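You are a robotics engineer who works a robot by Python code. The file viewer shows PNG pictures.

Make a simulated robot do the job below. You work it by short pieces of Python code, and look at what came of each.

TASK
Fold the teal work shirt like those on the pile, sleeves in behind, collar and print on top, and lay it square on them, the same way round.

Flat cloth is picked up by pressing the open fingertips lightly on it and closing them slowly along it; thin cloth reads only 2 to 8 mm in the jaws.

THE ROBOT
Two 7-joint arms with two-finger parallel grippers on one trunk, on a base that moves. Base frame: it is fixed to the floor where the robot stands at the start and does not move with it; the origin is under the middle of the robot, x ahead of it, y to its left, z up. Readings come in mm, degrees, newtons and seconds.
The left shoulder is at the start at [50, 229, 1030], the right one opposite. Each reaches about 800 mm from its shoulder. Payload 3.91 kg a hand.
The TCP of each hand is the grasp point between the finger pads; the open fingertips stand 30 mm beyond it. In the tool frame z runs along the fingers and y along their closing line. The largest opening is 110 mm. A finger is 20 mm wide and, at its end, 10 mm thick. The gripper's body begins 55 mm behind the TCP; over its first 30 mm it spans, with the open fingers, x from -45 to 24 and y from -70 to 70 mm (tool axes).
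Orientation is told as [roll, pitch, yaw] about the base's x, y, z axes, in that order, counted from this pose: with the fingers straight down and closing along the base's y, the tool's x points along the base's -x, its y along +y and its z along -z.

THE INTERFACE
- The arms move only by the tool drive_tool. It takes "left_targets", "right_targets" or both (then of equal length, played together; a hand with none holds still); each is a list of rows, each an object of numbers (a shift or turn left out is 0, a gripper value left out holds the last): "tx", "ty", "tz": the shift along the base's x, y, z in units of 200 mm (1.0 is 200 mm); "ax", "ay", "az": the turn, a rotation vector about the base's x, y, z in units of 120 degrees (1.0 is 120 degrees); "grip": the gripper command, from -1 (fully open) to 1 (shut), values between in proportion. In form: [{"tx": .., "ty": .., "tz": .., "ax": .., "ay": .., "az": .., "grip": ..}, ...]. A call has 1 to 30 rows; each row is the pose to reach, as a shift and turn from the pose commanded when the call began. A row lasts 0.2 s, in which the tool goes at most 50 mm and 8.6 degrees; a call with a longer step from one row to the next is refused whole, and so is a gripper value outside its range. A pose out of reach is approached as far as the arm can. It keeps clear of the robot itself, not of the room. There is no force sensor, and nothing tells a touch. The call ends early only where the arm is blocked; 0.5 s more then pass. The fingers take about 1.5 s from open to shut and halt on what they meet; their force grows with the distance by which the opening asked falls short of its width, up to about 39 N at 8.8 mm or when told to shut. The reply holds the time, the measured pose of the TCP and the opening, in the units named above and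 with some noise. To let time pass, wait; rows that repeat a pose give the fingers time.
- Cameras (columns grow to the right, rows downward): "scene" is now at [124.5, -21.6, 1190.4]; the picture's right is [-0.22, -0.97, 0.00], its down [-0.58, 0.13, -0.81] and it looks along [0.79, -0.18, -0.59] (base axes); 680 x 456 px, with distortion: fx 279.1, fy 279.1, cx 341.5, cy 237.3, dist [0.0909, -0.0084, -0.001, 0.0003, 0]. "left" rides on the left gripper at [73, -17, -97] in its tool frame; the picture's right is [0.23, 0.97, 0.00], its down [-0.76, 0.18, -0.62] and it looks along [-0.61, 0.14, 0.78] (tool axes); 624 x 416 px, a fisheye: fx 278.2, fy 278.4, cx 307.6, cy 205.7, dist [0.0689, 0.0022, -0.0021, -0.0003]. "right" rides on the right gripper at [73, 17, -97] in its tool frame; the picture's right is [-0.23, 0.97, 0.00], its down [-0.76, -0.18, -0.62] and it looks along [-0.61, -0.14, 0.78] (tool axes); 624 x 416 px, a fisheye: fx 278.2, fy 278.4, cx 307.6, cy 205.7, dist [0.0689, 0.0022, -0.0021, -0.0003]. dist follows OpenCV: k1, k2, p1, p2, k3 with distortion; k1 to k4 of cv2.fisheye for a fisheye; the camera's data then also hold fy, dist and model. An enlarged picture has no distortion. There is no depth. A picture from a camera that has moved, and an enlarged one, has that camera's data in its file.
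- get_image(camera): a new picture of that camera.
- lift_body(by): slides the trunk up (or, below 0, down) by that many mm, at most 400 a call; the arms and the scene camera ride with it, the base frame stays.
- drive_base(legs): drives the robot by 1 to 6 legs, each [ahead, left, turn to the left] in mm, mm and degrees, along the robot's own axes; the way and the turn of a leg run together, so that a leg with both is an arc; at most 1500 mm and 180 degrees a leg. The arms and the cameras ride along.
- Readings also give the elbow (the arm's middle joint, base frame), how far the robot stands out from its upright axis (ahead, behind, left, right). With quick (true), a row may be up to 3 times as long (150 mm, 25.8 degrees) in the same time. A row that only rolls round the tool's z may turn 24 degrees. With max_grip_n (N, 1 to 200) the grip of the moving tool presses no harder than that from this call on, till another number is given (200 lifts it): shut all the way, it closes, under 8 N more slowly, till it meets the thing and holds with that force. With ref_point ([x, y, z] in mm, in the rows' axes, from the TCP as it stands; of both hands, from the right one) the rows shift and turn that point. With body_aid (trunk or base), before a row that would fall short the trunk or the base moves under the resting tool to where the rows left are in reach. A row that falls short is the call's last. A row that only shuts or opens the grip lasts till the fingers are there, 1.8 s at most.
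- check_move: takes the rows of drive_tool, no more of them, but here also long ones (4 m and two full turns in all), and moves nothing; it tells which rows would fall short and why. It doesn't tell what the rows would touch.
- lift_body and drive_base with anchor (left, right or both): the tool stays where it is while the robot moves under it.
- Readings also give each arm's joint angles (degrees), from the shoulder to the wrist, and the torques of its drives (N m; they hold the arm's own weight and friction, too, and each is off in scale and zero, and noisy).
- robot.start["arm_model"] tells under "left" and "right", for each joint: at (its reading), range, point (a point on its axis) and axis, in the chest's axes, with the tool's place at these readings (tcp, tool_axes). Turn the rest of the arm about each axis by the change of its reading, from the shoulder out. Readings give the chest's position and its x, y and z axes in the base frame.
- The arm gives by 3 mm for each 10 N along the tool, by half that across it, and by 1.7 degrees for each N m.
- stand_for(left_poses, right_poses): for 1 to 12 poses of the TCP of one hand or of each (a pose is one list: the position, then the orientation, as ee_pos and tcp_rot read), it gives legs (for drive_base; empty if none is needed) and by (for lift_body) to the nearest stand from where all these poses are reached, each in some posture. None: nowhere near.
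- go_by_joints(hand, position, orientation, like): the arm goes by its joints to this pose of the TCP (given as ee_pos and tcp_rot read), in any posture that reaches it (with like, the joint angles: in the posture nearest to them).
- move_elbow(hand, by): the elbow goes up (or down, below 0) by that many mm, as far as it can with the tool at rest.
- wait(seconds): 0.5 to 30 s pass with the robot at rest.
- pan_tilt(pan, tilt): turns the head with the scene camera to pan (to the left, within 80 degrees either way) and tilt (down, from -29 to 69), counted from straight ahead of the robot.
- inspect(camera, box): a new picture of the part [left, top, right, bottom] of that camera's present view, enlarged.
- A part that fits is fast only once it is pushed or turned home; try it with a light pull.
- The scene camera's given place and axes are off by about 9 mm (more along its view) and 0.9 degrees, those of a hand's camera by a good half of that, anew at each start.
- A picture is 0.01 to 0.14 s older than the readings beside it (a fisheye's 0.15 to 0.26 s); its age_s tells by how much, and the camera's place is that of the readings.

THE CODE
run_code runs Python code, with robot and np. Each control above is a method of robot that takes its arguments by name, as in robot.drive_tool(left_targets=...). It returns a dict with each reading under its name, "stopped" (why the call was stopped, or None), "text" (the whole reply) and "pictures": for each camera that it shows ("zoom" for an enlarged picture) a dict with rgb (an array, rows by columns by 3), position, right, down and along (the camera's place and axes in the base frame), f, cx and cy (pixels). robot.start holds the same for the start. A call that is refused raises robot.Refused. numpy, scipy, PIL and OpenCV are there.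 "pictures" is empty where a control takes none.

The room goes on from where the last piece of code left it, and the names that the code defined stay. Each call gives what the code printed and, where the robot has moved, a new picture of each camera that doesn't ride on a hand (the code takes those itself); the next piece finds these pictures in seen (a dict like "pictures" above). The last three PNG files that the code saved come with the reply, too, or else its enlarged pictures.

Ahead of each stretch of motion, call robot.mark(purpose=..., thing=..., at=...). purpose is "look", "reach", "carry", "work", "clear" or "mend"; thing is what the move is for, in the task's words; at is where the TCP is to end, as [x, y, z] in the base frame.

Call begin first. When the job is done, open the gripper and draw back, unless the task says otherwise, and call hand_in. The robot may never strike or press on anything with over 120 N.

Request:
begin()

```text
The code runs in /workdir/runs/start0.
time: 0.0
left_ee_pos: [451.1, 67.2, 1096.8]
left_tcp_rot: [0.1, -0.1, -0.2]
left_opening: 110.0
left_joint angles: [113.4, 17.7, -75.5, 76.7, -71.6, 115.2, -114.2]
left_joint torques: [12.18, 0.56, 7.39, -1.55, 0.04, 0.04, -0.44]
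left_elbow: [324.9, 304.9, 1154.2]
right_ee_pos: [378.5, -265.5, 1076.3]
right_tcp_rot: [0.3, 0.4, 0.3]
right_opening: 110.0
right_joint angles: [-16.8, 136.0, 38.5, 103.9, -44.0, 91.1, -143.3]
right_joint torques: [10.82, 5.5, 3.33, -3.64, 0.1, -0.04, 0.06]
right_elbow: [132.0, -436.0, 1246.9]
trunk travel left (down, up): [-250.0, 253.0]
robot x, y, heading: [2.4, 2.1, -0.1]
stands out: [500.0, 300.0, 380.0, 510.0]
chest position: [-0.2, -0.0, 1029.9]
chest axes: [[1.0, 0.0, 0.0], [0.0, 1.0, 0.0], [0.0, 0.0, 1.0]]
head pan, tilt: [-12.8, 36.4]
at 0 s; pictures: scene
```

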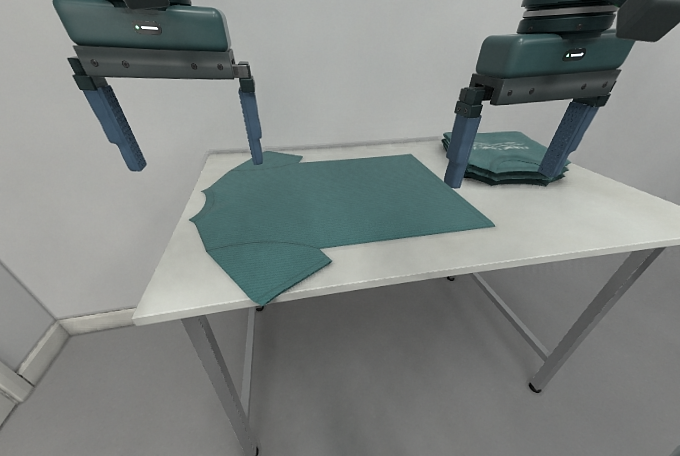

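```python
import json
from PIL import Image
def show(k,v,ind=0):
    if isinstance(v,dict):
        print(' '*ind+k+':')
        for a,b in v.items(): show(str(a),b,ind+2)
    elif isinstance(v,np.ndarray) and v.size>20: print(' '*ind+k,v.shape)
    else: print(' '*ind+k,str(v)[:600])
show('start',robot.start)
r1=robot.inspect(camera='scene',box=[170,120,520,320])
r2=robot.inspect(camera='scene',box=[420,100,600,220])
show('r1',r1)
Image.fromarray(r1['pictures']['zoom']['rgb']).save('a.png')
Image.fromarray(r2['pictures']['zoom']['rgb']).save('b.png')
l=robot.get_image(camera='left'); r=robot.get_image(camera='right')
Image.fromarray(np.vstack([l['pictures']['left']['rgb'],r['pictures']['right']['rgb']])).save('c.png')
show('l',l)
```

```text
start:
  stopped None
  text time: 0.0
left_ee_pos: [451.1, 67.2, 1096.8]
left_tcp_rot: [0.1, -0.1, -0.2]
left_opening: 110.0
left_joint angles: [113.4, 17.7, -75.5, 76.7, -71.6, 115.2, -114.2]
left_joint torques: [12.18, 0.56, 7.39, -1.55, 0.04, 0.04, -0.44]
left_elbow: [324.9, 304.9, 1154.2]
right_ee_pos: [378.5, -265.5, 1076.3]
right_tcp_rot: [0.3, 0.4, 0.3]
right_opening: 110.0
right_joint angles: [-16.8, 136.0, 38.5, 103.9, -44.0, 91.1, -143.3]
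right_joint torques: [10.82, 5.5, 3.33, -3.64, 0.1, -0.04, 0.06]
right_elbow: [132.0, -436.0, 1246.9]
trunk travel left (down, up): [-250.0, 253.0]
robot x, y, heading: [2.4, 
  time 0.0
  left_ee_pos [451.1, 67.2, 1096.8]
  left_tcp_rot [0.1, -0.1, -0.2]
  left_opening 110.0
  left_joint angles [113.4, 17.7, -75.5, 76.7, -71.6, 115.2, -114.2]
  left_joint torques [12.18, 0.56, 7.39, -1.55, 0.04, 0.04, -0.44]
  left_elbow [324.9, 304.9, 1154.2]
  right_ee_pos [378.5, -265.5, 1076.3]
  right_tcp_rot [0.3, 0.4, 0.3]
  right_opening 110.0
  right_joint angles [-16.8, 136.0, 38.5, 103.9, -44.0, 91.1, -143.3]
  right_joint torques [10.82, 5.5, 3.33, -3.64, 0.1, -0.04, 0.06]
  right_elbow [132.0, -436.0, 1246.9]
  trunk travel left (down, up) [-250.0, 253.0]
  robot x, y, heading [2.4, 2.1, -0.1]
  stands out [500.0, 300.0, 380.0, 510.0]
  chest position [-0.2, -0.0, 1029.9]
  chest axes [[1.0, 0.0, 0.0], [0.0, 1.0, 0.0], [0.0, 0.0, 1.0]]
  head pan, tilt [-12.8, 36.4]
  pictures:
    scene:
      position [ 124.5  -21.6 1190.4]
      right [-0.2221 -0.975   0.    ]
      down [-0.5784  0.1317 -0.8051]
      along [ 0.785  -0.1788 -0.5932]
      f 279.1
      cx 341.5
      cy 237.3
      fy 279.1
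      dist [ 0.0909 -0.0084 -0.001   0.0003  0.    ]
      model radial
      age_s 0.121
      rgb (456, 680, 3)
    right:
      position [ 306.6 -249.9 1174.1]
      right [0.223  0.9748 0.004 ]
      down [ 0.7666 -0.1779  0.617 ]
      along [ 0.6022 -0.1345 -0.7869]
      f 278.2
      cx 307.6
      cy 205.7
      fy 278.4
      dist [ 0.0689  0.0022 -0.0021 -0.0003]
      model fisheye
      age_s 0.245
      rgb (416, 624, 3)
    left:
      position [ 378.    49.8 1193. ]
      right [-0.2234  0.9747  0.0021]
      down [0.761  0.173  0.6254]
      along [ 0.6091  0.1413 -0.7804]
      f 278.2
      cx 307.6
      cy 205.7
      fy 278.4
      dist [ 0.0689  0.0022 -0.0021 -0.0003]
      model fisheye
      age_s 0.2
      rgb (416, 624, 3)
  arm_model:
    left:
      at [113.36, 17.71, -75.52, 76.74, -71.59, 115.16, -114.19]
      range [[-66.0, 170.0], [-23.0, 147.0], [-147.0, 147.0], [2.0, 144.0], [-164.0, 164.0], [-115.0, 115.0], [-172.0, 172.0]]
      point [[50.0, 164.6, 0.0], [50.0, 229.0, 0.0], [131.3, 257.3, 35.1], [324.5, 304.9, 124.0], [376.0, 235.5, 170.5], [450.9, 66.6, 256.9], [451.0, 66.8, 201.9]]
      axis [[0.0, -1.0, 0.0], [-0.3966, 0.0, 0.918], [-0.8745, -0.3043, -0.3778], [0.4538, -0.2382, -0.8587], [-0.3673, 0.8279, -0.4238], [0.9136, 0.4065, 0.0023], [-0.0015, -0.0022, 1.0]]
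      slides [False, False, False, False, False, False, False]
      tcp [451.2, 67.1, 66.9]
      tool_axes [[-1.0, 0.0035, -0.0015], [0.0035, 1.0, 0.0022], [0.0015, 0.0022, -1.0]]
    right:
      at [-16.83, 135.96, 38.48, 103.94, -44.03, 91.08, -143.27]
      range [[-66.0, 170.0], [-23.0, 147.0], [-147.0, 147.0], [2.0, 144.0], [-164.0, 164.0], [-115.0, 115.0], [-172.0, 172.0]]
      point [[50.0, -164.6, 0.0], [50.0, -229.0, 0.0], [69.4, -293.7, 64.0], [132.0, -435.6, 217.0], [216.9, -389.2, 232.9], [379.8, -266.4, 236.2], [379.4, -266.1, 181.2]]
      axis [[0.0, -1.0, 0.0], [-0.9572, 0.0, 0.2895], [0.2081, -0.6952, 0.688], [-0.4381, 0.5627, 0.701], [0.7986, 0.6016, 0.0162], [-0.6018, 0.7986, 0.0085], [-0.0072, 0.0053, -1.0]]
      slides [False, False, False, False, False, False, False]
      tcp [378.5, -265.4, 46.2]
      tool_axes [[-1.0, -0.0048, 0.0071], [-0.0047, 1.0, 0.0053], [-0.0072, 0.0053, -1.0]]
r1:
  stopped None
  text 2.01 times; it has an f, cx and cy of its own
  2.01 times; it has an f, cx and cy of its own 
  pictures:
    zoom:
      position [ 124.5  -21.6 1190.4]
      right [-0.2221 -0.975   0.    ]
      down [-0.5784  0.1317 -0.8051]
      along [ 0.785  -0.1788 -0.5932]
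      f 560.0
      cx 333.6
      cy 261.0
      age_s 0.121
      rgb (455, 680, 3)
l:
  stopped None
  text taken
  taken 
  pictures:
    left:
      position [ 378.    49.8 1193. ]
      right [-0.2234  0.9747  0.0021]
      down [0.761  0.173  0.6254]
      along [ 0.6091  0.1413 -0.7804]
      f 278.2
      cx 307.6
      cy 205.7
      fy 278.4
      dist [ 0.0689  0.0022 -0.0021 -0.0003]
      model fisheye
      age_s 0.2
      rgb (416, 624, 3)
at 0 s; pictures: a.png, b.png, c.png
```

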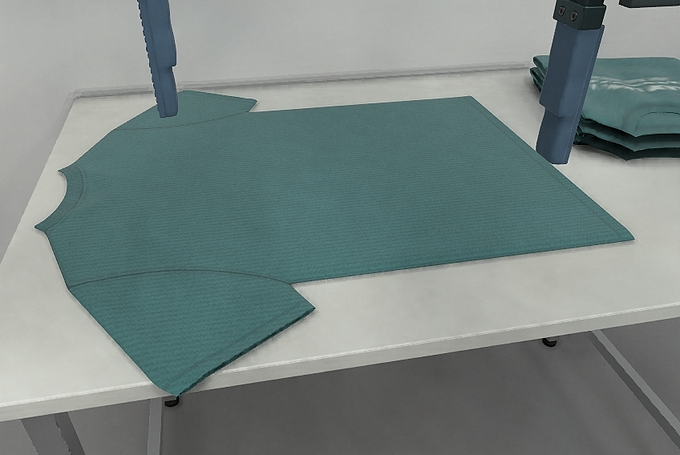

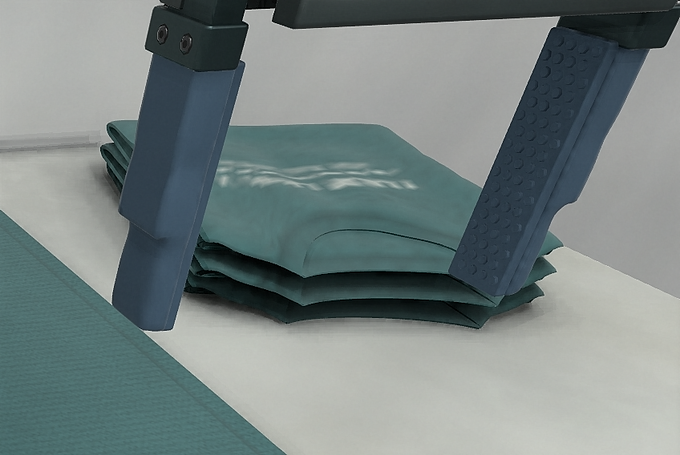

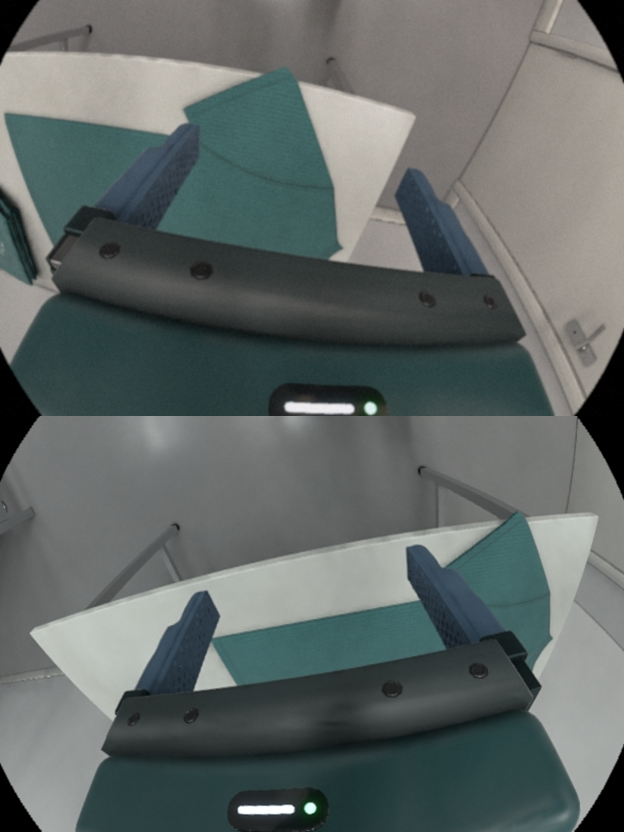

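```python
import cv2
from scipy.spatial.transform import Rotation as Rot
np.set_printoptions(precision=1,suppress=True,linewidth=160)
def Kd(p):
    K=np.array([[p['f'],0,p['cx']],[0,p.get('fy',p['f']),p['cy']],[0,0,1.]])
    return K,np.array(p.get('dist',[0,0,0,0,0]),float)
def axes(p): return np.array([p['right'],p['down'],p['along']],float)
def ray(p,uv):
    K,d=Kd(p); uv=np.array(uv,float).reshape(-1,1,2)
    if p.get('model')=='fisheye': n=cv2.fisheye.undistortPoints(uv,K,d)
    else: n=cv2.undistortPointsIter(uv,K,d,None,None,(3,100,1e-9))
    n=n.reshape(-1,2); v=np.c_[n,np.ones(len(n))]@axes(p)
    return v/np.linalg.norm(v,axis=1,keepdims=True)
def onz(p,uv,z):
    v=ray(p,uv); o=np.array(p['position'],float)
    return o+v*((z-o[2])/v[:,2])[:,None]
def proj(p,X):
    X=np.array(X,float).reshape(-1,3); c=(X-np.array(p['position']))@axes(p).T
    K,d=Kd(p)
    if p.get('model')=='fisheye':
        r=np.hypot(c[:,0],c[:,1]); th=np.arctan2(r,c[:,2]); t=th*(1+d[0]*th**2+d[1]*th**4+d[2]*th**6+d[3]*th**8)
        s=t/np.maximum(r,1e-9); return np.c_[K[0,0]*c[:,0]*s+K[0,2],K[1,1]*c[:,1]*s+K[1,2]]
    return cv2.projectPoints(c.reshape(-1,1,3),np.zeros(3),np.zeros(3),K,d)[0].reshape(-1,2)
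def tri(obs):
    A=np.zeros((3,3));b=np.zeros(3);L=[]
    for p,uv in obs:
        v=ray(p,uv)[0];o=np.array(p['position'],float);M=np.eye(3)-np.outer(v,v);A+=M;b+=M@o;L.append((M,o))
    X=np.linalg.solve(A,b); return X,[round(float(np.linalg.norm(M@(X-o))),1) for M,o in L]
S0=robot.get_image(camera='scene')['pictures']['scene']; L0=l['pictures']['left']; R0=r['pictures']['right']
def big(p,box,k,name,grid=20):
    x0,y0,x1,y1=box
    im=cv2.resize(np.ascontiguousarray(p['rgb'][y0:y1,x0:x1]),None,fx=k,fy=k,interpolation=cv2.INTER_CUBIC)
    for x in range((x0//grid+1)*grid,x1,grid):
        X=int((x-x0+.5)*k); cv2.line(im,(X,0),(X,8),(255,255,0),1); cv2.putText(im,str(x),(X-12,20),0,.35,(255,255,0),1)
    for y in range((y0//grid+1)*grid,y1,grid):
        Y=int((y-y0+.5)*k); cv2.line(im,(0,Y),(8,Y),(255,255,0),1); cv2.putText(im,str(y),(10,Y+4),0,.35,(255,255,0),1)
    Image.fromarray(im).save(name)
print('table corner',tri([(S0,(132,320)),(L0,(415,116)),(R0,(598,98))]))
print('sleeve tip',tri([(S0,(262,305)),(L0,(290,68)),(R0,(521,96))]))
print('sleeve low',tri([(S0,(332,261)),(L0,(184,109))]))
print('hem near',tri([(S0,(495,226)),(L0,(6,114)),(R0,(212,223))]))
print('collar near',tri([(S0,(189,220)),(L0,(343,248)),(R0,(552,222))]))
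big(S0,(110,130,400,340),4,'a.png'); big(L0,(0,40,440,300),3,'b.png'); big(R0,(0,70,624,300),2,'c.png')
```

```text
table corner (array([471. , 228.7, 819.1]), [4.8, 3.5, 7.3])
sleeve tip (array([451.8,  40.5, 822.2]), [4.4, 3.8, 3.4])
sleeve low (array([532.8, -94.5, 826.4]), [1.2, 1.2])
hem near (array([ 577.3, -483.8,  821.3]), [1.8, 1.3, 1.7])
collar near (array([750.1, 203.9, 823.1]), [4.5, 4.7, 7.2])
at 0 s; pictures: a.png, b.png, c.png
```

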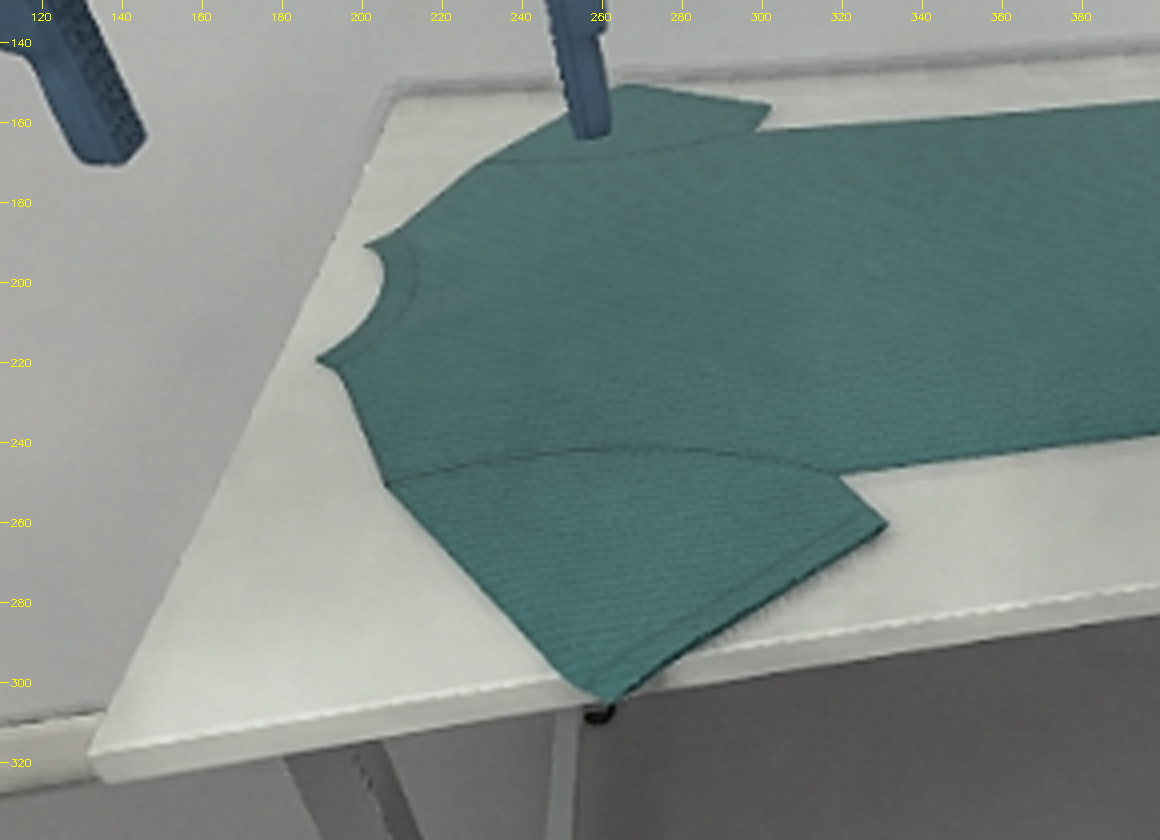

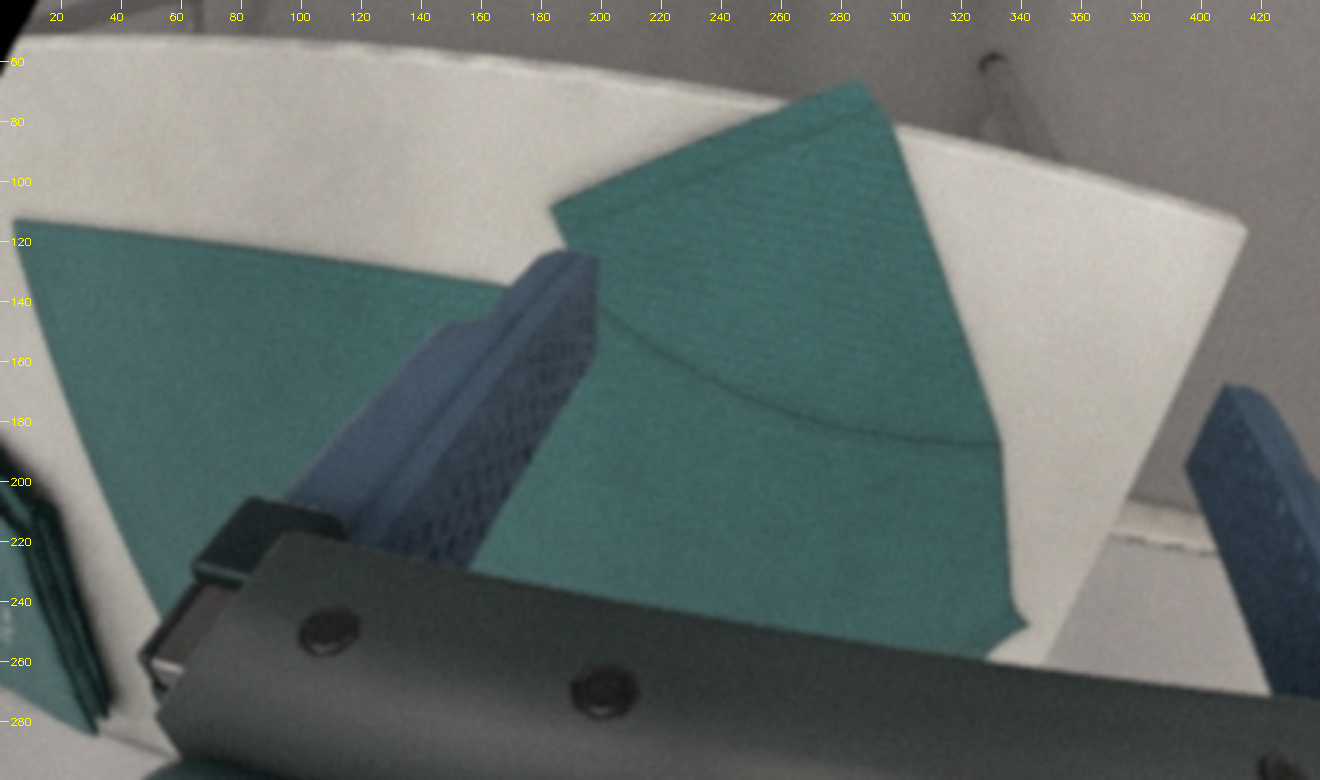

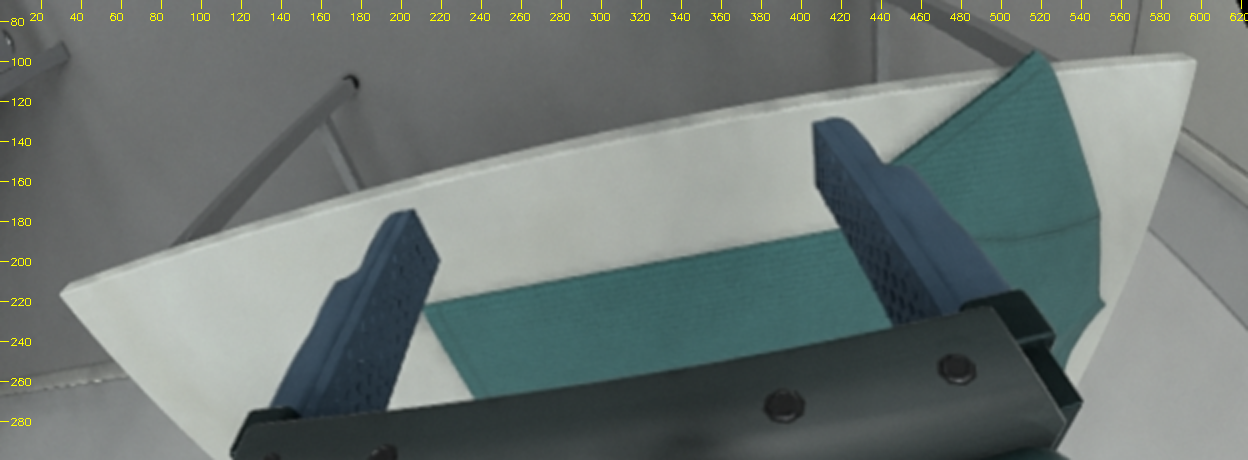

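```python
def ortho(p,z,xr=(400,1350),yr=(-1150,350),s=1.0,name=None,grid=100):
    xs=np.arange(xr[1],xr[0],-1/s); ys=np.arange(yr[1],yr[0],-1/s)
    Y,X=np.meshgrid(ys,xs); P=np.c_[X.ravel(),Y.ravel(),np.full(X.size,z)]
    c=(P-np.array(p['position']))@axes(p).T
    K,d=Kd(p)
    if p.get('model')=='fisheye': uv=proj(p,P)
    else:
        a=c[:,0]/c[:,2];b=c[:,1]/c[:,2];r2=a*a+b*b;k=1+d[0]*r2+d[1]*r2**2+d[4]*r2**3
        uv=np.c_[K[0,0]*(a*k+2*d[2]*a*b+d[3]*(r2+2*a*a))+K[0,2],K[1,1]*(b*k+d[2]*(r2+2*b*b)+2*d[3]*a*b)+K[1,2]]
        uv[(c[:,2]<=0)|(r2>4)]=-99
    uv=uv.reshape(X.shape+(2,)).astype(np.float32)
    im=cv2.remap(np.ascontiguousarray(p['rgb']),uv[...,0],uv[...,1],cv2.INTER_CUBIC)
    raw=im.copy()
    if grid:
        ov=im.copy()
        for x in range(int(np.ceil(xr[0]/grid))*grid,xr[1],grid):
            j=int(round((xr[1]-x)*s)); cv2.line(ov,(0,j),(im.shape[1],j),(255,255,0),1); cv2.putText(im,str(x),(2,j-2),0,.45,(255,0,0),1);cv2.putText(ov,str(x),(2,j-2),0,.45,(255,0,0),1)
        for y in range(int(np.ceil(yr[0]/grid))*grid,yr[1],grid):
            j=int(round((yr[1]-y)*s)); cv2.line(ov,(j,0),(j,im.shape[0]),(255,255,0),1); cv2.putText(im,str(y),(j+2,12),0,.45,(255,0,0),1);cv2.putText(ov,str(y),(j+2,12),0,.45,(255,0,0),1)
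        im=cv2.addWeighted(im,.7,ov,.3,0)
    if name: Image.fromarray(im).save(name)
    return im
ortho(S0,822,name='a.png',s=0.9)
pts=dict(tblNL=(131.5,318),tblFL=(208,154),slvN=(262,305),slvNlow=(331,260.5),pitN=(319,248),shN=(206,251),colN=(188.5,219.5),colF=(200.5,191),shF=(231,170),slvF=(266,150.5),slvFlow=(302.5,156),pitF=(298.5,162.3),hemF=(411,154),hemN=(495,226))
for k,v in pts.items(): print(k,onz(S0,v,822)[0])
print(tri([(S0,(131.5,318)),(L0,(415.5,116.5)),(R0,(597,100))]))
print(tri([(S0,(206,251)),(L0,(333.5,187)),(R0,(549,177))]))
print(tri([(S0,(188.5,219.5)),(L0,(343,247.5)),(R0,(552,221))]))
print(tri([(S0,(331,260.5)),(L0,(183.5,108.5))]))
print(onz(R0,(30,217),820))
big(S0,(420,110,600,210),7,'b.png',10)
```

```text
tblNL [479.  229.9 822. ]
tblFL [1207.2  221.5  822. ]
slvN [456.6  38.1 822. ]
slvNlow [540.5 -94.8 822. ]
pitN [585.4 -77.8 822. ]
shN [627.3 148.4 822. ]
colN [761.5 205.1 822. ]
colF [910.8 202.  822. ]
shF [1046.5  133.   822. ]
slvF [1209.7   21.7  822. ]
slvFlow [1127.1 -105.1  822. ]
pitF [1070.6  -84.8  822. ]
hemF [1055.7 -494.1  822. ]
hemN [ 576.2 -485.   822. ]
(array([473.8, 229.5, 818.8]), [6.0, 3.3, 7.3])
(array([619.4, 147.2, 821.6]), [5.0, 2.3, 6.2])
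(array([747.3, 203.1, 824.4]), [5.4, 4.6, 8.7])
(array([529.8, -92.6, 831.2]), [0.4, 0.4])
[[ 465.  -941.9  820. ]]
at 0 s; pictures: a.png, b.png
```

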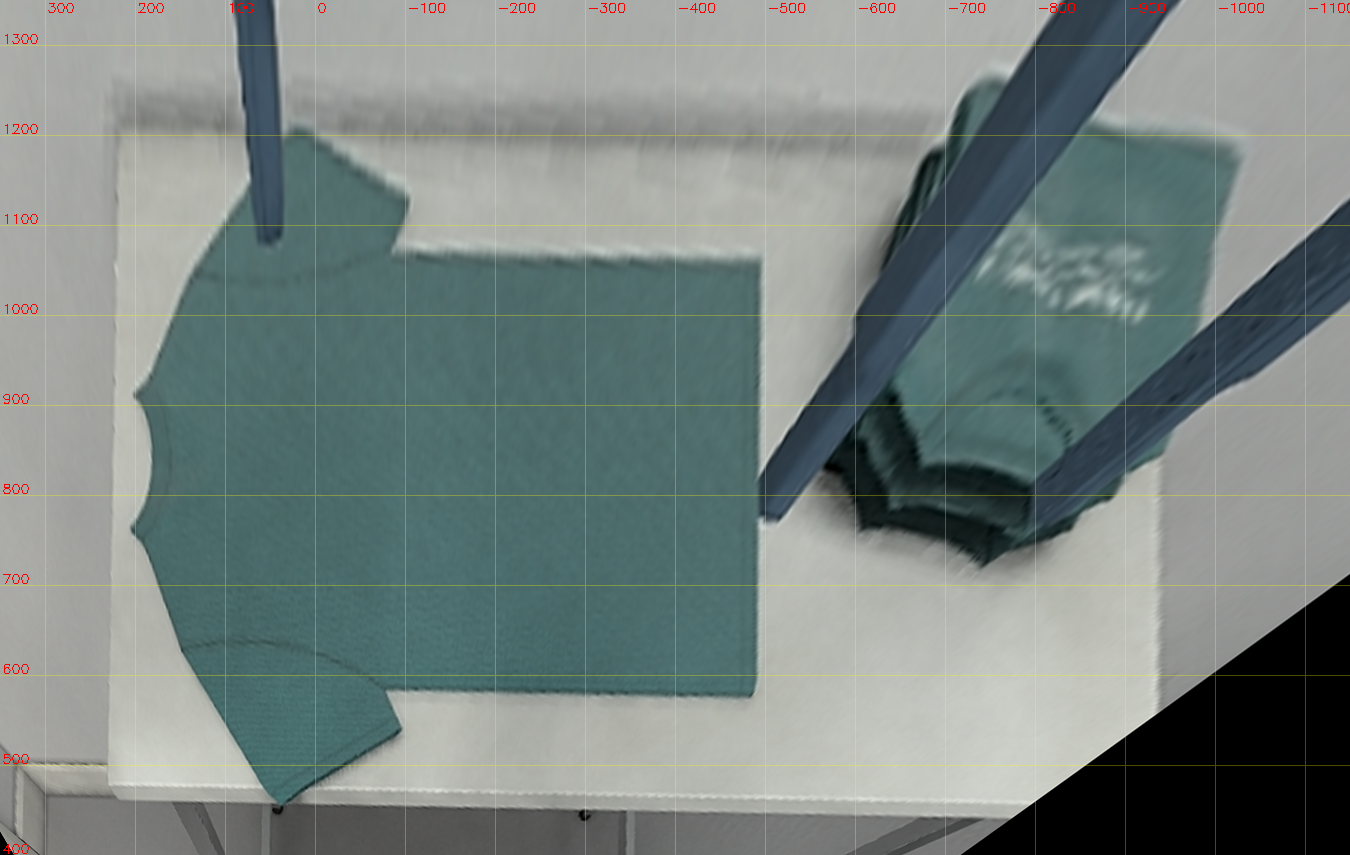

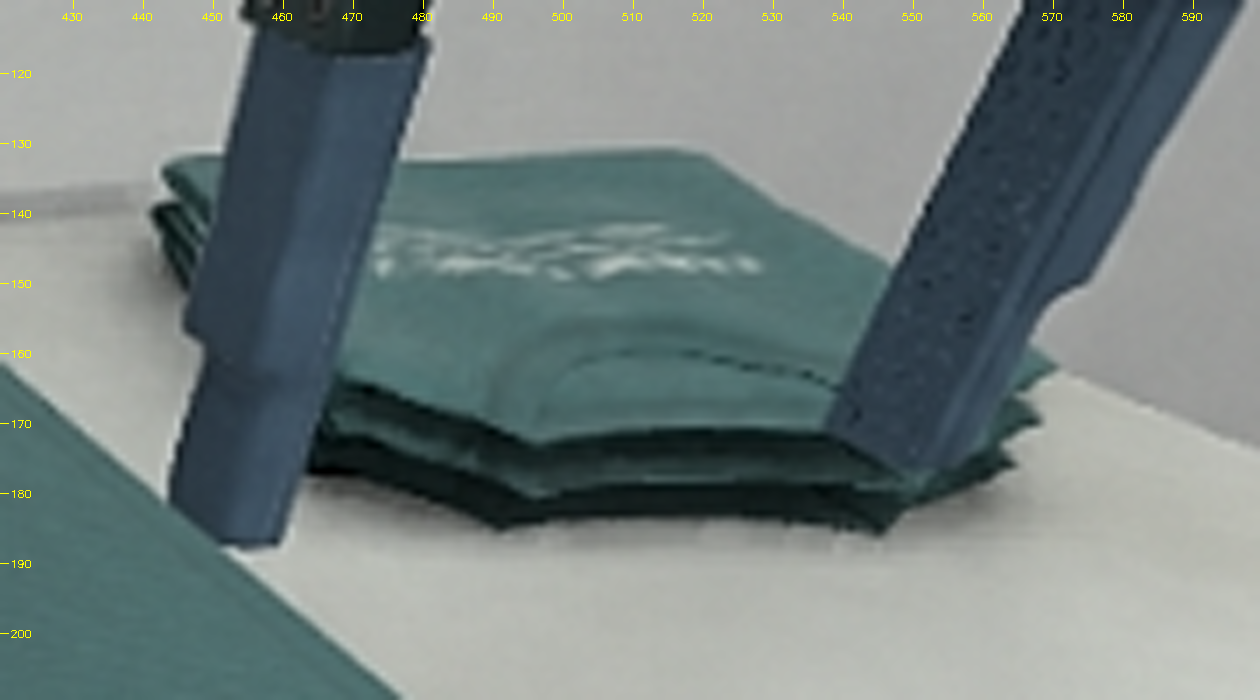

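```python
a=robot.inspect(camera='scene',box=[240,235,350,315])['pictures']['zoom']
b=robot.inspect(camera='scene',box=[455,125,575,200])['pictures']['zoom']
c=robot.inspect(camera='left',box=[0,150,120,300])['pictures']['zoom']
for n,p in zip('abc',(a,b,c)): Image.fromarray(p['rgb']).save(n+'.png')
print('room corner',onz(S0,(70,334),0),'wall',onz(S0,(0,425),0), 'feet',onz(S0,[(255,455),(259,308),(535,391),(450,279)],0))
for tilt in (0,-30,-45,-60):
    print(tilt,robot.stand_for(left_poses=[[1150,20,845,0,tilt,0]],right_poses=[[1030,-460,845,0,tilt,0]]))
```

```text
room corner [[1239.4 1018.9    0. ]] wall [[ 874.9 1045.8    0. ]] feet [[ 546.1  184.5    0. ]
 [1180.6  186.4    0. ]
 [ 522.4 -901.6    0. ]
 [1152.5 -912.5    0. ]]
0 {'stopped': None, 'text': 'legs: None\nby: None', 'legs': None, 'by': None, 'pictures': {}}
-30 {'stopped': None, 'text': 'legs: None\nby: None', 'legs': None, 'by': None, 'pictures': {}}
-45 {'stopped': None, 'text': 'legs: None\nby: None', 'legs': None, 'by': None, 'pictures': {}}
-60 {'stopped': None, 'text': 'legs: None\nby: None', 'legs': None, 'by': None, 'pictures': {}}
at 0 s; pictures: scene, a.png, b.png, c.png
```

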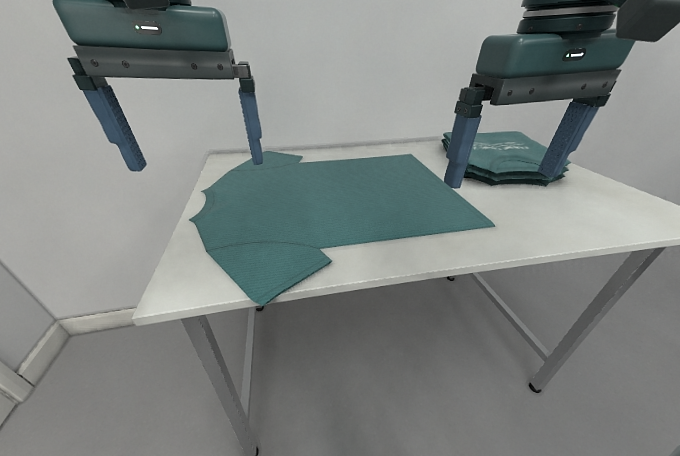

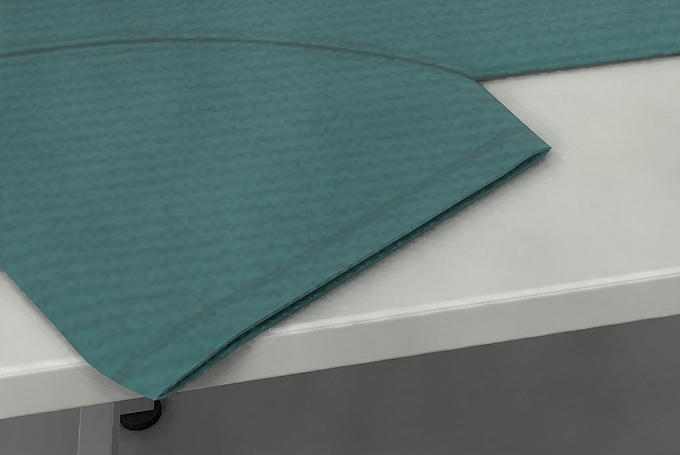

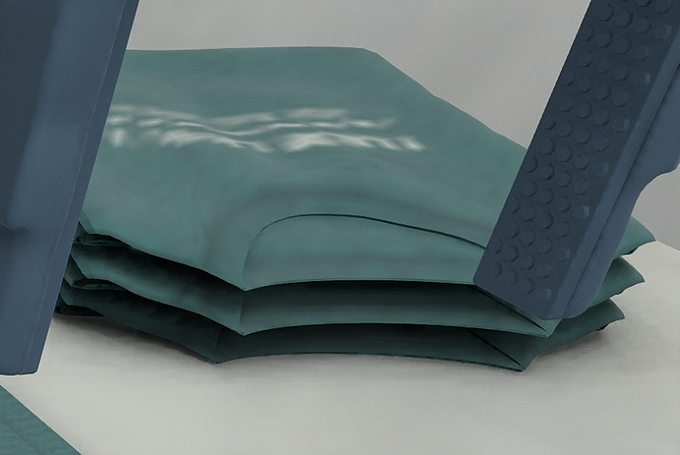

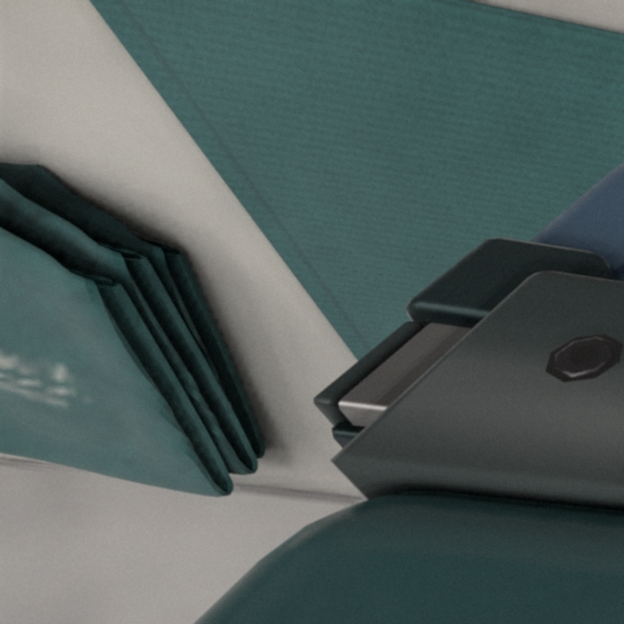

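```python
for x in (600,700,800,900,1000,1100):
  for tilt in (0,-40):
    q=robot.stand_for(left_poses=[[x,20,845,0,tilt,0]],right_poses=[[x,-460,845,0,tilt,0]]);print(x,tilt,q['legs'],q['by'])
print('far-left top',tri([(S0,(443,133.5)),(c,(229,492))]))
print('far-left mid',tri([(S0,(441.5,139.5)),(c,(252,469))]))
for z in (870,880,890):
    print(z,'collar',onz(b,[(245,290),(553,335)],z),'far right',onz(b,[(372,50)],z),'near right',onz(b,[(655,240)],z),'left',onz(c,[(105,282),(229,492)],z))
print('bottom',onz(b,[(218,362),(523,371),(625,317)],830),onz(c,[(180,250),(263,455),(40,166)],828))
AM=robot.start['arm_model']
RD=np.diag([-1.,1,-1])
def fk(h,q):
    m=AM[h]; R=np.eye(3); t=np.zeros(3); P=[];A=[]
    for i in range(7):
        p=np.array(m['point'][i]);a=np.array(m['axis'][i]);a=a/np.linalg.norm(a)
        P.append(R@p+t);A.append(R@a)
        Ri=Rot.from_rotvec(a*np.radians(q[i]-m['at'][i])).as_matrix()
        t=R@(p-Ri@p)+t; R=R@Ri
    return R@np.array(m['tcp'])+t, R@np.array(m['tool_axes']).T, np.array(P),np.array(A)
print(fk('left',AM['left']['at'])[:2])
q=robot.check_move(left_targets=[dict(tx=1.0,tz=-1.0)]);print(q['text'])
```

```text
600 0 [[150.0, 0.0, 0.0]] 0.0
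600 -40 [] 0.0
700 0 [[225.0, 0.0, 0.0]] 0.0
700 -40 [[75.0, -75.0, 0.0]] 0.0
800 0 [[300.0, -75.0, 0.0]] 0.0
800 -40 [[150.0, -150.0, 0.0]] 0.0
900 0 [[300.0, -225.0, 0.0]] 0.0
900 -40 [[300.0, -75.0, 0.0]] 0.0
1000 0 None None
1000 -40 [[300.0, -225.0, 0.0]] 0.0
1100 0 None None
1100 -40 None None
far-left top (array([1121.6, -646. ,  866.2]), [3.5, 3.5])
far-left mid (array([1111. , -638.8,  847.6]), [3.2, 3.2])
870 collar [[ 738.2 -588.4  870. ]
 [ 667.9 -687.3  870. ]] far right [[1036.2 -896.7  870. ]] near right [[ 745.4 -816.9  870. ]] left [[ 821.  -558.9  870. ]
 [1120.9 -646.1  870. ]]
880 collar [[ 719.  -570.7  880. ]
 [ 650.9 -666.5  880. ]] far right [[1007.8 -869.4  880. ]] near right [[ 726. -792.  880.]] left [[ 807.3 -540.1  880. ]
 [1097.9 -624.5  880. ]]
890 collar [[ 699.9 -553.   890. ]
 [ 633.9 -645.7  890. ]] far right [[ 979.3 -842.1  890. ]] near right [[ 706.6 -767.2  890. ]] left [[ 793.6 -521.3  890. ]
 [1074.9 -603.   890. ]]
bottom [[ 746.  -594.2  830. ]
 [ 706.3 -726.6  830. ]
 [ 745.  -821.   830. ]] [[ 827.5 -559.6  828. ]
 [1127.4 -659.   828. ]
 [ 761.6 -602.   828. ]]
(array([451.2,  67.1,  66.9]), array([[-1.,  0.,  0.],
       [ 0.,  1.,  0.],
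       [-0.,  0., -1.]]))
left hand would fall short: row 1 (row 1: the arm is stretched; short by 22.0 mm and 0.0 degrees; no clear posture reaches the last pose from here; it does with the base 100.0 mm ahead and 0.0 to the left; it does with the tool turned by [0.0, -30.0, 0.0] degrees about the base axes; with body_aid the robot looks for a place from which the rows are in reach)
at 0 s; pictures: scene
```

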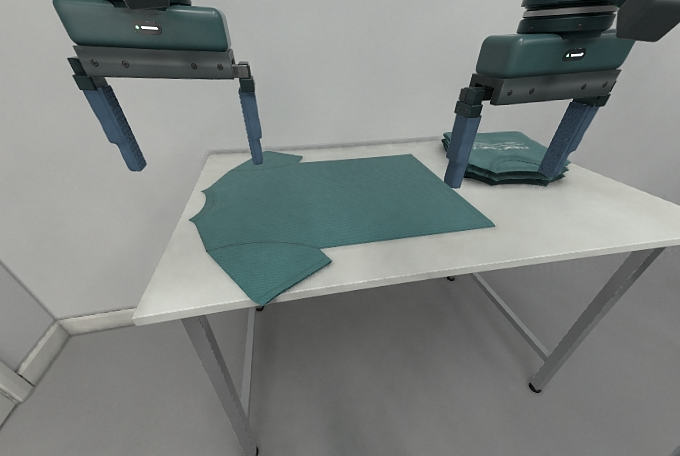

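```python
robot.mark(purpose='look',thing='room between the base and the table',at=[451,67,1097])
st=robot.pan_tilt(pan=0,tilt=69)
print(st['text'])
S1=robot.get_image(camera='scene')['pictures']['scene']
print({k:v for k,v in S1.items() if k!='rgb'})
```

```text
time: 1.4
left_ee_pos: [451.2, 67.2, 1096.8]
left_tcp_rot: [0.1, -0.1, -0.2]
left_opening: 110.0
left_joint angles: [113.4, 17.7, -75.5, 76.7, -71.6, 115.2, -114.2]
left_joint torques: [12.28, -0.06, 7.42, -1.49, 0.06, 0.05, -0.43]
left_elbow: [324.9, 304.9, 1154.2]
right_ee_pos: [378.5, -265.5, 1076.3]
right_tcp_rot: [0.3, 0.4, 0.3]
right_opening: 110.0
right_joint angles: [-16.8, 136.0, 38.5, 103.9, -44.0, 91.1, -143.3]
right_joint torques: [10.95, 5.64, 3.18, -3.72, 0.09, -0.06, 0.03]
right_elbow: [132.0, -436.0, 1246.9]
trunk travel left (down, up): [-250.0, 253.0]
robot x, y, heading: [2.4, 2.1, -0.1]
stands out: [500.0, 300.0, 380.0, 510.0]
chest position: [-0.2, -0.0, 1029.9]
chest axes: [[1.0, 0.0, 0.0], [0.0, 1.0, 0.0], [0.0, 0.0, 1.0]]
head pan, tilt: [0.1, 68.8]
{'position': array([  89.8,    0.1, 1144.5]), 'right': array([ 0., -1.,  0.]), 'down': array([-0.9, -0. , -0.4]), 'along': array([ 0.4,  0. , -0.9]), 'f': 279.1, 'cx': 341.5, 'cy': 237.3, 'fy': 279.1, 'dist': array([ 0.1, -0. , -0. ,  0. ,  0. ]), 'model': 'radial', 'age_s': 0.131}
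at 1 s; pictures: scene
```

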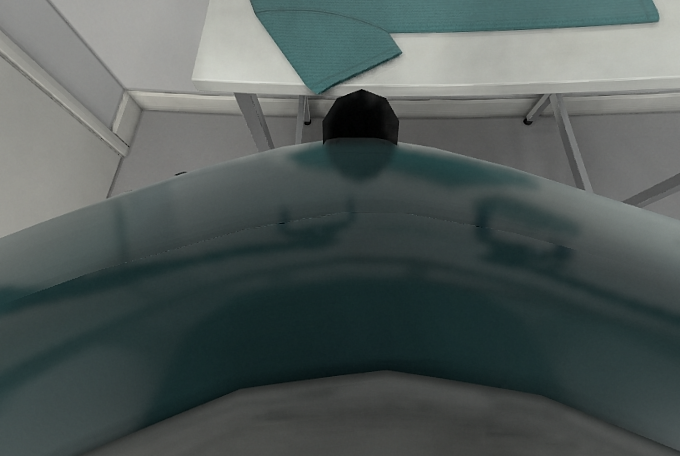

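```python
np.set_printoptions(precision=2,suppress=True,linewidth=170)
from scipy.optimize import least_squares
def RM(rpy): return Rot.from_euler('xyz',rpy,degrees=True).as_matrix()
def ik(h,p,R,q0,w=0.02):
    lo,hi=np.array(AM[h]['range']).T
    def f(q):
        t,Rt,_,_=fk(h,q); return np.r_[t-p,np.degrees(Rot.from_matrix(Rt@(R@RD).T).as_rotvec())*4,w*(q-q0)]
    s=least_squares(f,np.clip(q0,lo+1,hi-1),bounds=(lo,hi+0.3)); return s.x,np.linalg.norm(s.fun[:6])
def tochest(p,R,base):
    bx,by,yaw,cz=base; B=RM([0,0,yaw]); return B.T@(np.array(p,float)-[bx,by,cz]),B.T@R
qn=np.array([30,30,-20,80,0,40,0.])
for h,sg in (('left',1),('right',-1)):
  for cz in (1130,1230):
    for x in (230,420,600):
      for yaw in (-90,0,90):
        p,R=tochest([x,sg*235,850],RM([0,0,yaw]),(0,0,0,cz))
        q,e=ik(h,p,R,qn); print(h,cz,x,yaw,q.round(0),round(e,1),fk(h,q)[2][3].round(0))
print(onz(R0,[(312,0),(500,0),(150,0)],0),onz(R0,[(312,0),(500,0),(150,0)],300))
print(onz(S1,[(192,80),(318,94),(402,52),(659,21)],822))
for nm,a_,b_ in (('tbl',(131.5,318),(192,80)),('slvlow',(331,260.5),(402.5,52)),('hem',(495,226),(659,21))): print(nm,tri([(S0,a_),(S1,b_)]))
```

```text
left 1130 230 -90 [  12.   58.  -32.  144. -120.  107.  153.] 19.1 [ 102.  486. -167.]
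left 1130 230 0 [ 26.  66. -48. 144.  64. -97.  68.] 19.0 [ 123.  506. -120.]
left 1130 230 90 [  27.   66.  -50.  144. -116.   97.  -22.] 19.1 [ 125.  507. -117.]
left 1130 420 -90 [  47.   48.  -52.  110. -115.  101.  140.] 0.0 [ 217.  451. -140.]
left 1130 420 0 [  41.   45.  -44.  110.   61. -106.   48.] 0.0 [ 211.  438. -164.]
left 1130 420 90 [  58.   53.  -67.  110. -109.   93.  -37.] 0.0 [ 226.  464. -102.]
left 1130 600 -90 [ 78.  28. -85.  56. -98.  84. 118.] 0.0 [327. 357. -56.]
left 1130 600 0 [  55.   12.  -23.   56.   26. -106.   12.] 0.0 [ 311.  286. -158.]
left 1130 600 90 [ 80.  28. -89.  56. -95.  82. -62.] 0.0 [329. 358. -47.]
left 1230 230 -90 [ -14.   44.  -22.  137. -148.  100.  135.] 0.0 [  11.  437. -227.]
left 1230 230 0 [  3.  60. -45. 137.  40. -88.  61.] 0.0 [  73.  490. -167.]
left 1230 230 90 [  17.   65.  -61.  137. -137.   83.  -23.] 0.0 [ 102.  502. -138.]
left 1230 420 -90 [  35.   44.  -52.  102. -127.   92.  134.] 0.0 [ 193.  432. -186.]
left 1230 420 0 [ 28.  39. -41. 102.  47. -97.  39.] 0.0 [ 179.  413. -215.]
left 1230 420 90 [  51.   50.  -74.  102. -117.   81.  -39.] 0.0 [ 220.  452. -133.]
left 1230 600 -90 [ 72.  22. -93.  43. -95.  71. 113.] 0.0 [330. 325. -92.]
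left 1230 600 0 [ 51.   8. -20.  43.  21. -91.   7.] 0.0 [ 301.  267. -179.]
left 1230 600 90 [ 73.  22. -95.  43. -93.  70. -67.] 0.0 [332. 325. -89.]
right 1130 230 -90 [  38.   69.  -61.  144. -114.   92.  -20.] 19.1 [ 135. -512.  -95.]
right 1130 230 0 [ 31.  67. -54. 144.  65. -95.  69.] 19.2 [ 129. -509. -109.]
right 1130 230 90 [  21.   64.  -43.  144. -117.  100.  157.] 19.1 [ 118. -502. -132.]
right 1130 420 -90 [  58.   53.  -67.  110. -109.   93.  -37.] 0.0 [ 226. -464. -102.]
right 1130 420 0 [  41.   45.  -44.  110.   61. -106.   48.] 0.0 [ 211. -438. -163.]
right 1130 420 90 [  47.   48.  -52.  110. -115.  101.  140.] 0.0 [ 216. -451. -140.]
right 1130 600 -90 [ 80.  28. -89.  56. -95.  82. -62.] 0.0 [ 329. -358.  -47.]
right 1130 600 0 [  55.   12.  -23.   56.   26. -106.   12.] 0.0 [ 311. -286. -158.]
right 1130 600 90 [ 78.  28. -85.  56. -98.  84. 118.] 0.0 [ 327. -357.  -56.]
right 1230 230 -90 [  17.   65.  -61.  137. -137.   83.  -23.] 0.0 [ 102. -502. -138.]
right 1230 230 0 [  3.  60. -45. 137.  40. -88.  61.] 0.0 [  73. -490. -167.]
right 1230 230 90 [ -14.   44.  -22.  137. -148.  100.  135.] 0.0 [  11. -437. -227.]
right 1230 420 -90 [  51.   50.  -74.  102. -117.   81.  -39.] 0.0 [ 220. -452. -133.]
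right 1230 420 0 [ 28.  39. -41. 102.  47. -97.  39.] 0.0 [ 179. -413. -215.]
right 1230 420 90 [  34.   44.  -52.  102. -127.   92.  134.] 0.0 [ 193. -432. -186.]
right 1230 600 -90 [ 73.  22. -95.  43. -93.  70. -67.] 0.0 [ 332. -325.  -89.]
right 1230 600 0 [ 51.   8. -20.  43.  21. -91.   7.] 0.0 [ 301. -267. -179.]
right 1230 600 90 [ 72.  22. -93.  43. -95.  71. 113.] 0.0 [ 330. -326.  -92.]
[[ 255.51 -216.47    0.  ]
 [ 331.2   566.23    0.  ]
 [  49.11 -830.03    0.  ]] [[ 268.56 -225.01  300.  ]
 [ 324.92  357.7   300.  ]
 [ 114.9  -681.8   300.  ]]
[[ 466.18  223.83  822.  ]
 [ 445.52   35.84  822.  ]
 [ 529.07  -95.04  822.  ]
 [ 565.22 -478.91  822.  ]]
tbl (array([526.98, 261.93, 771.02]), [2.3, 2.3])
slvlow (array([ 576.68, -103.69,  788.39]), [2.6, 2.6])
hem (array([ 621.89, -533.98,  784.07]), [1.4, 1.4])
at 1 s; pictures: none, as the robot has not moved
```

```python
big(S1,(170,0,430,110),5,'a.png',10)
big(S0,(100,120,280,190),6,'b.png',10)
big(S0,(430,150,580,240),7,'c.png',10)
for h in ('left','right'):
    p=np.array(robot.start[h+'_ee_pos']);R=RM(robot.start[h+'_tcp_rot'])@RD
    for sy in (1,-1):
        print(h,sy,proj(S0,[p+R@np.array([sx,sy*yy,30]) for sx in (10,-10) for yy in (55,65)]).round(1).tolist())
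```

```text
left 1 [[133.6, 173.1], [121.8, 173.7], [140.2, 165.6], [129.1, 166.1]]
left -1 [[248.8, 166.4], [258.1, 165.7], [249.3, 159.7], [258.3, 159.2]]
right 1 [[460.7, 191.4], [452.2, 192.5], [450.8, 183.8], [442.7, 184.7]]
right -1 [[551.4, 180.2], [559.4, 179.2], [537.2, 173.4], [544.9, 172.5]]
at 1 s; pictures: a.png, b.png, c.png
```

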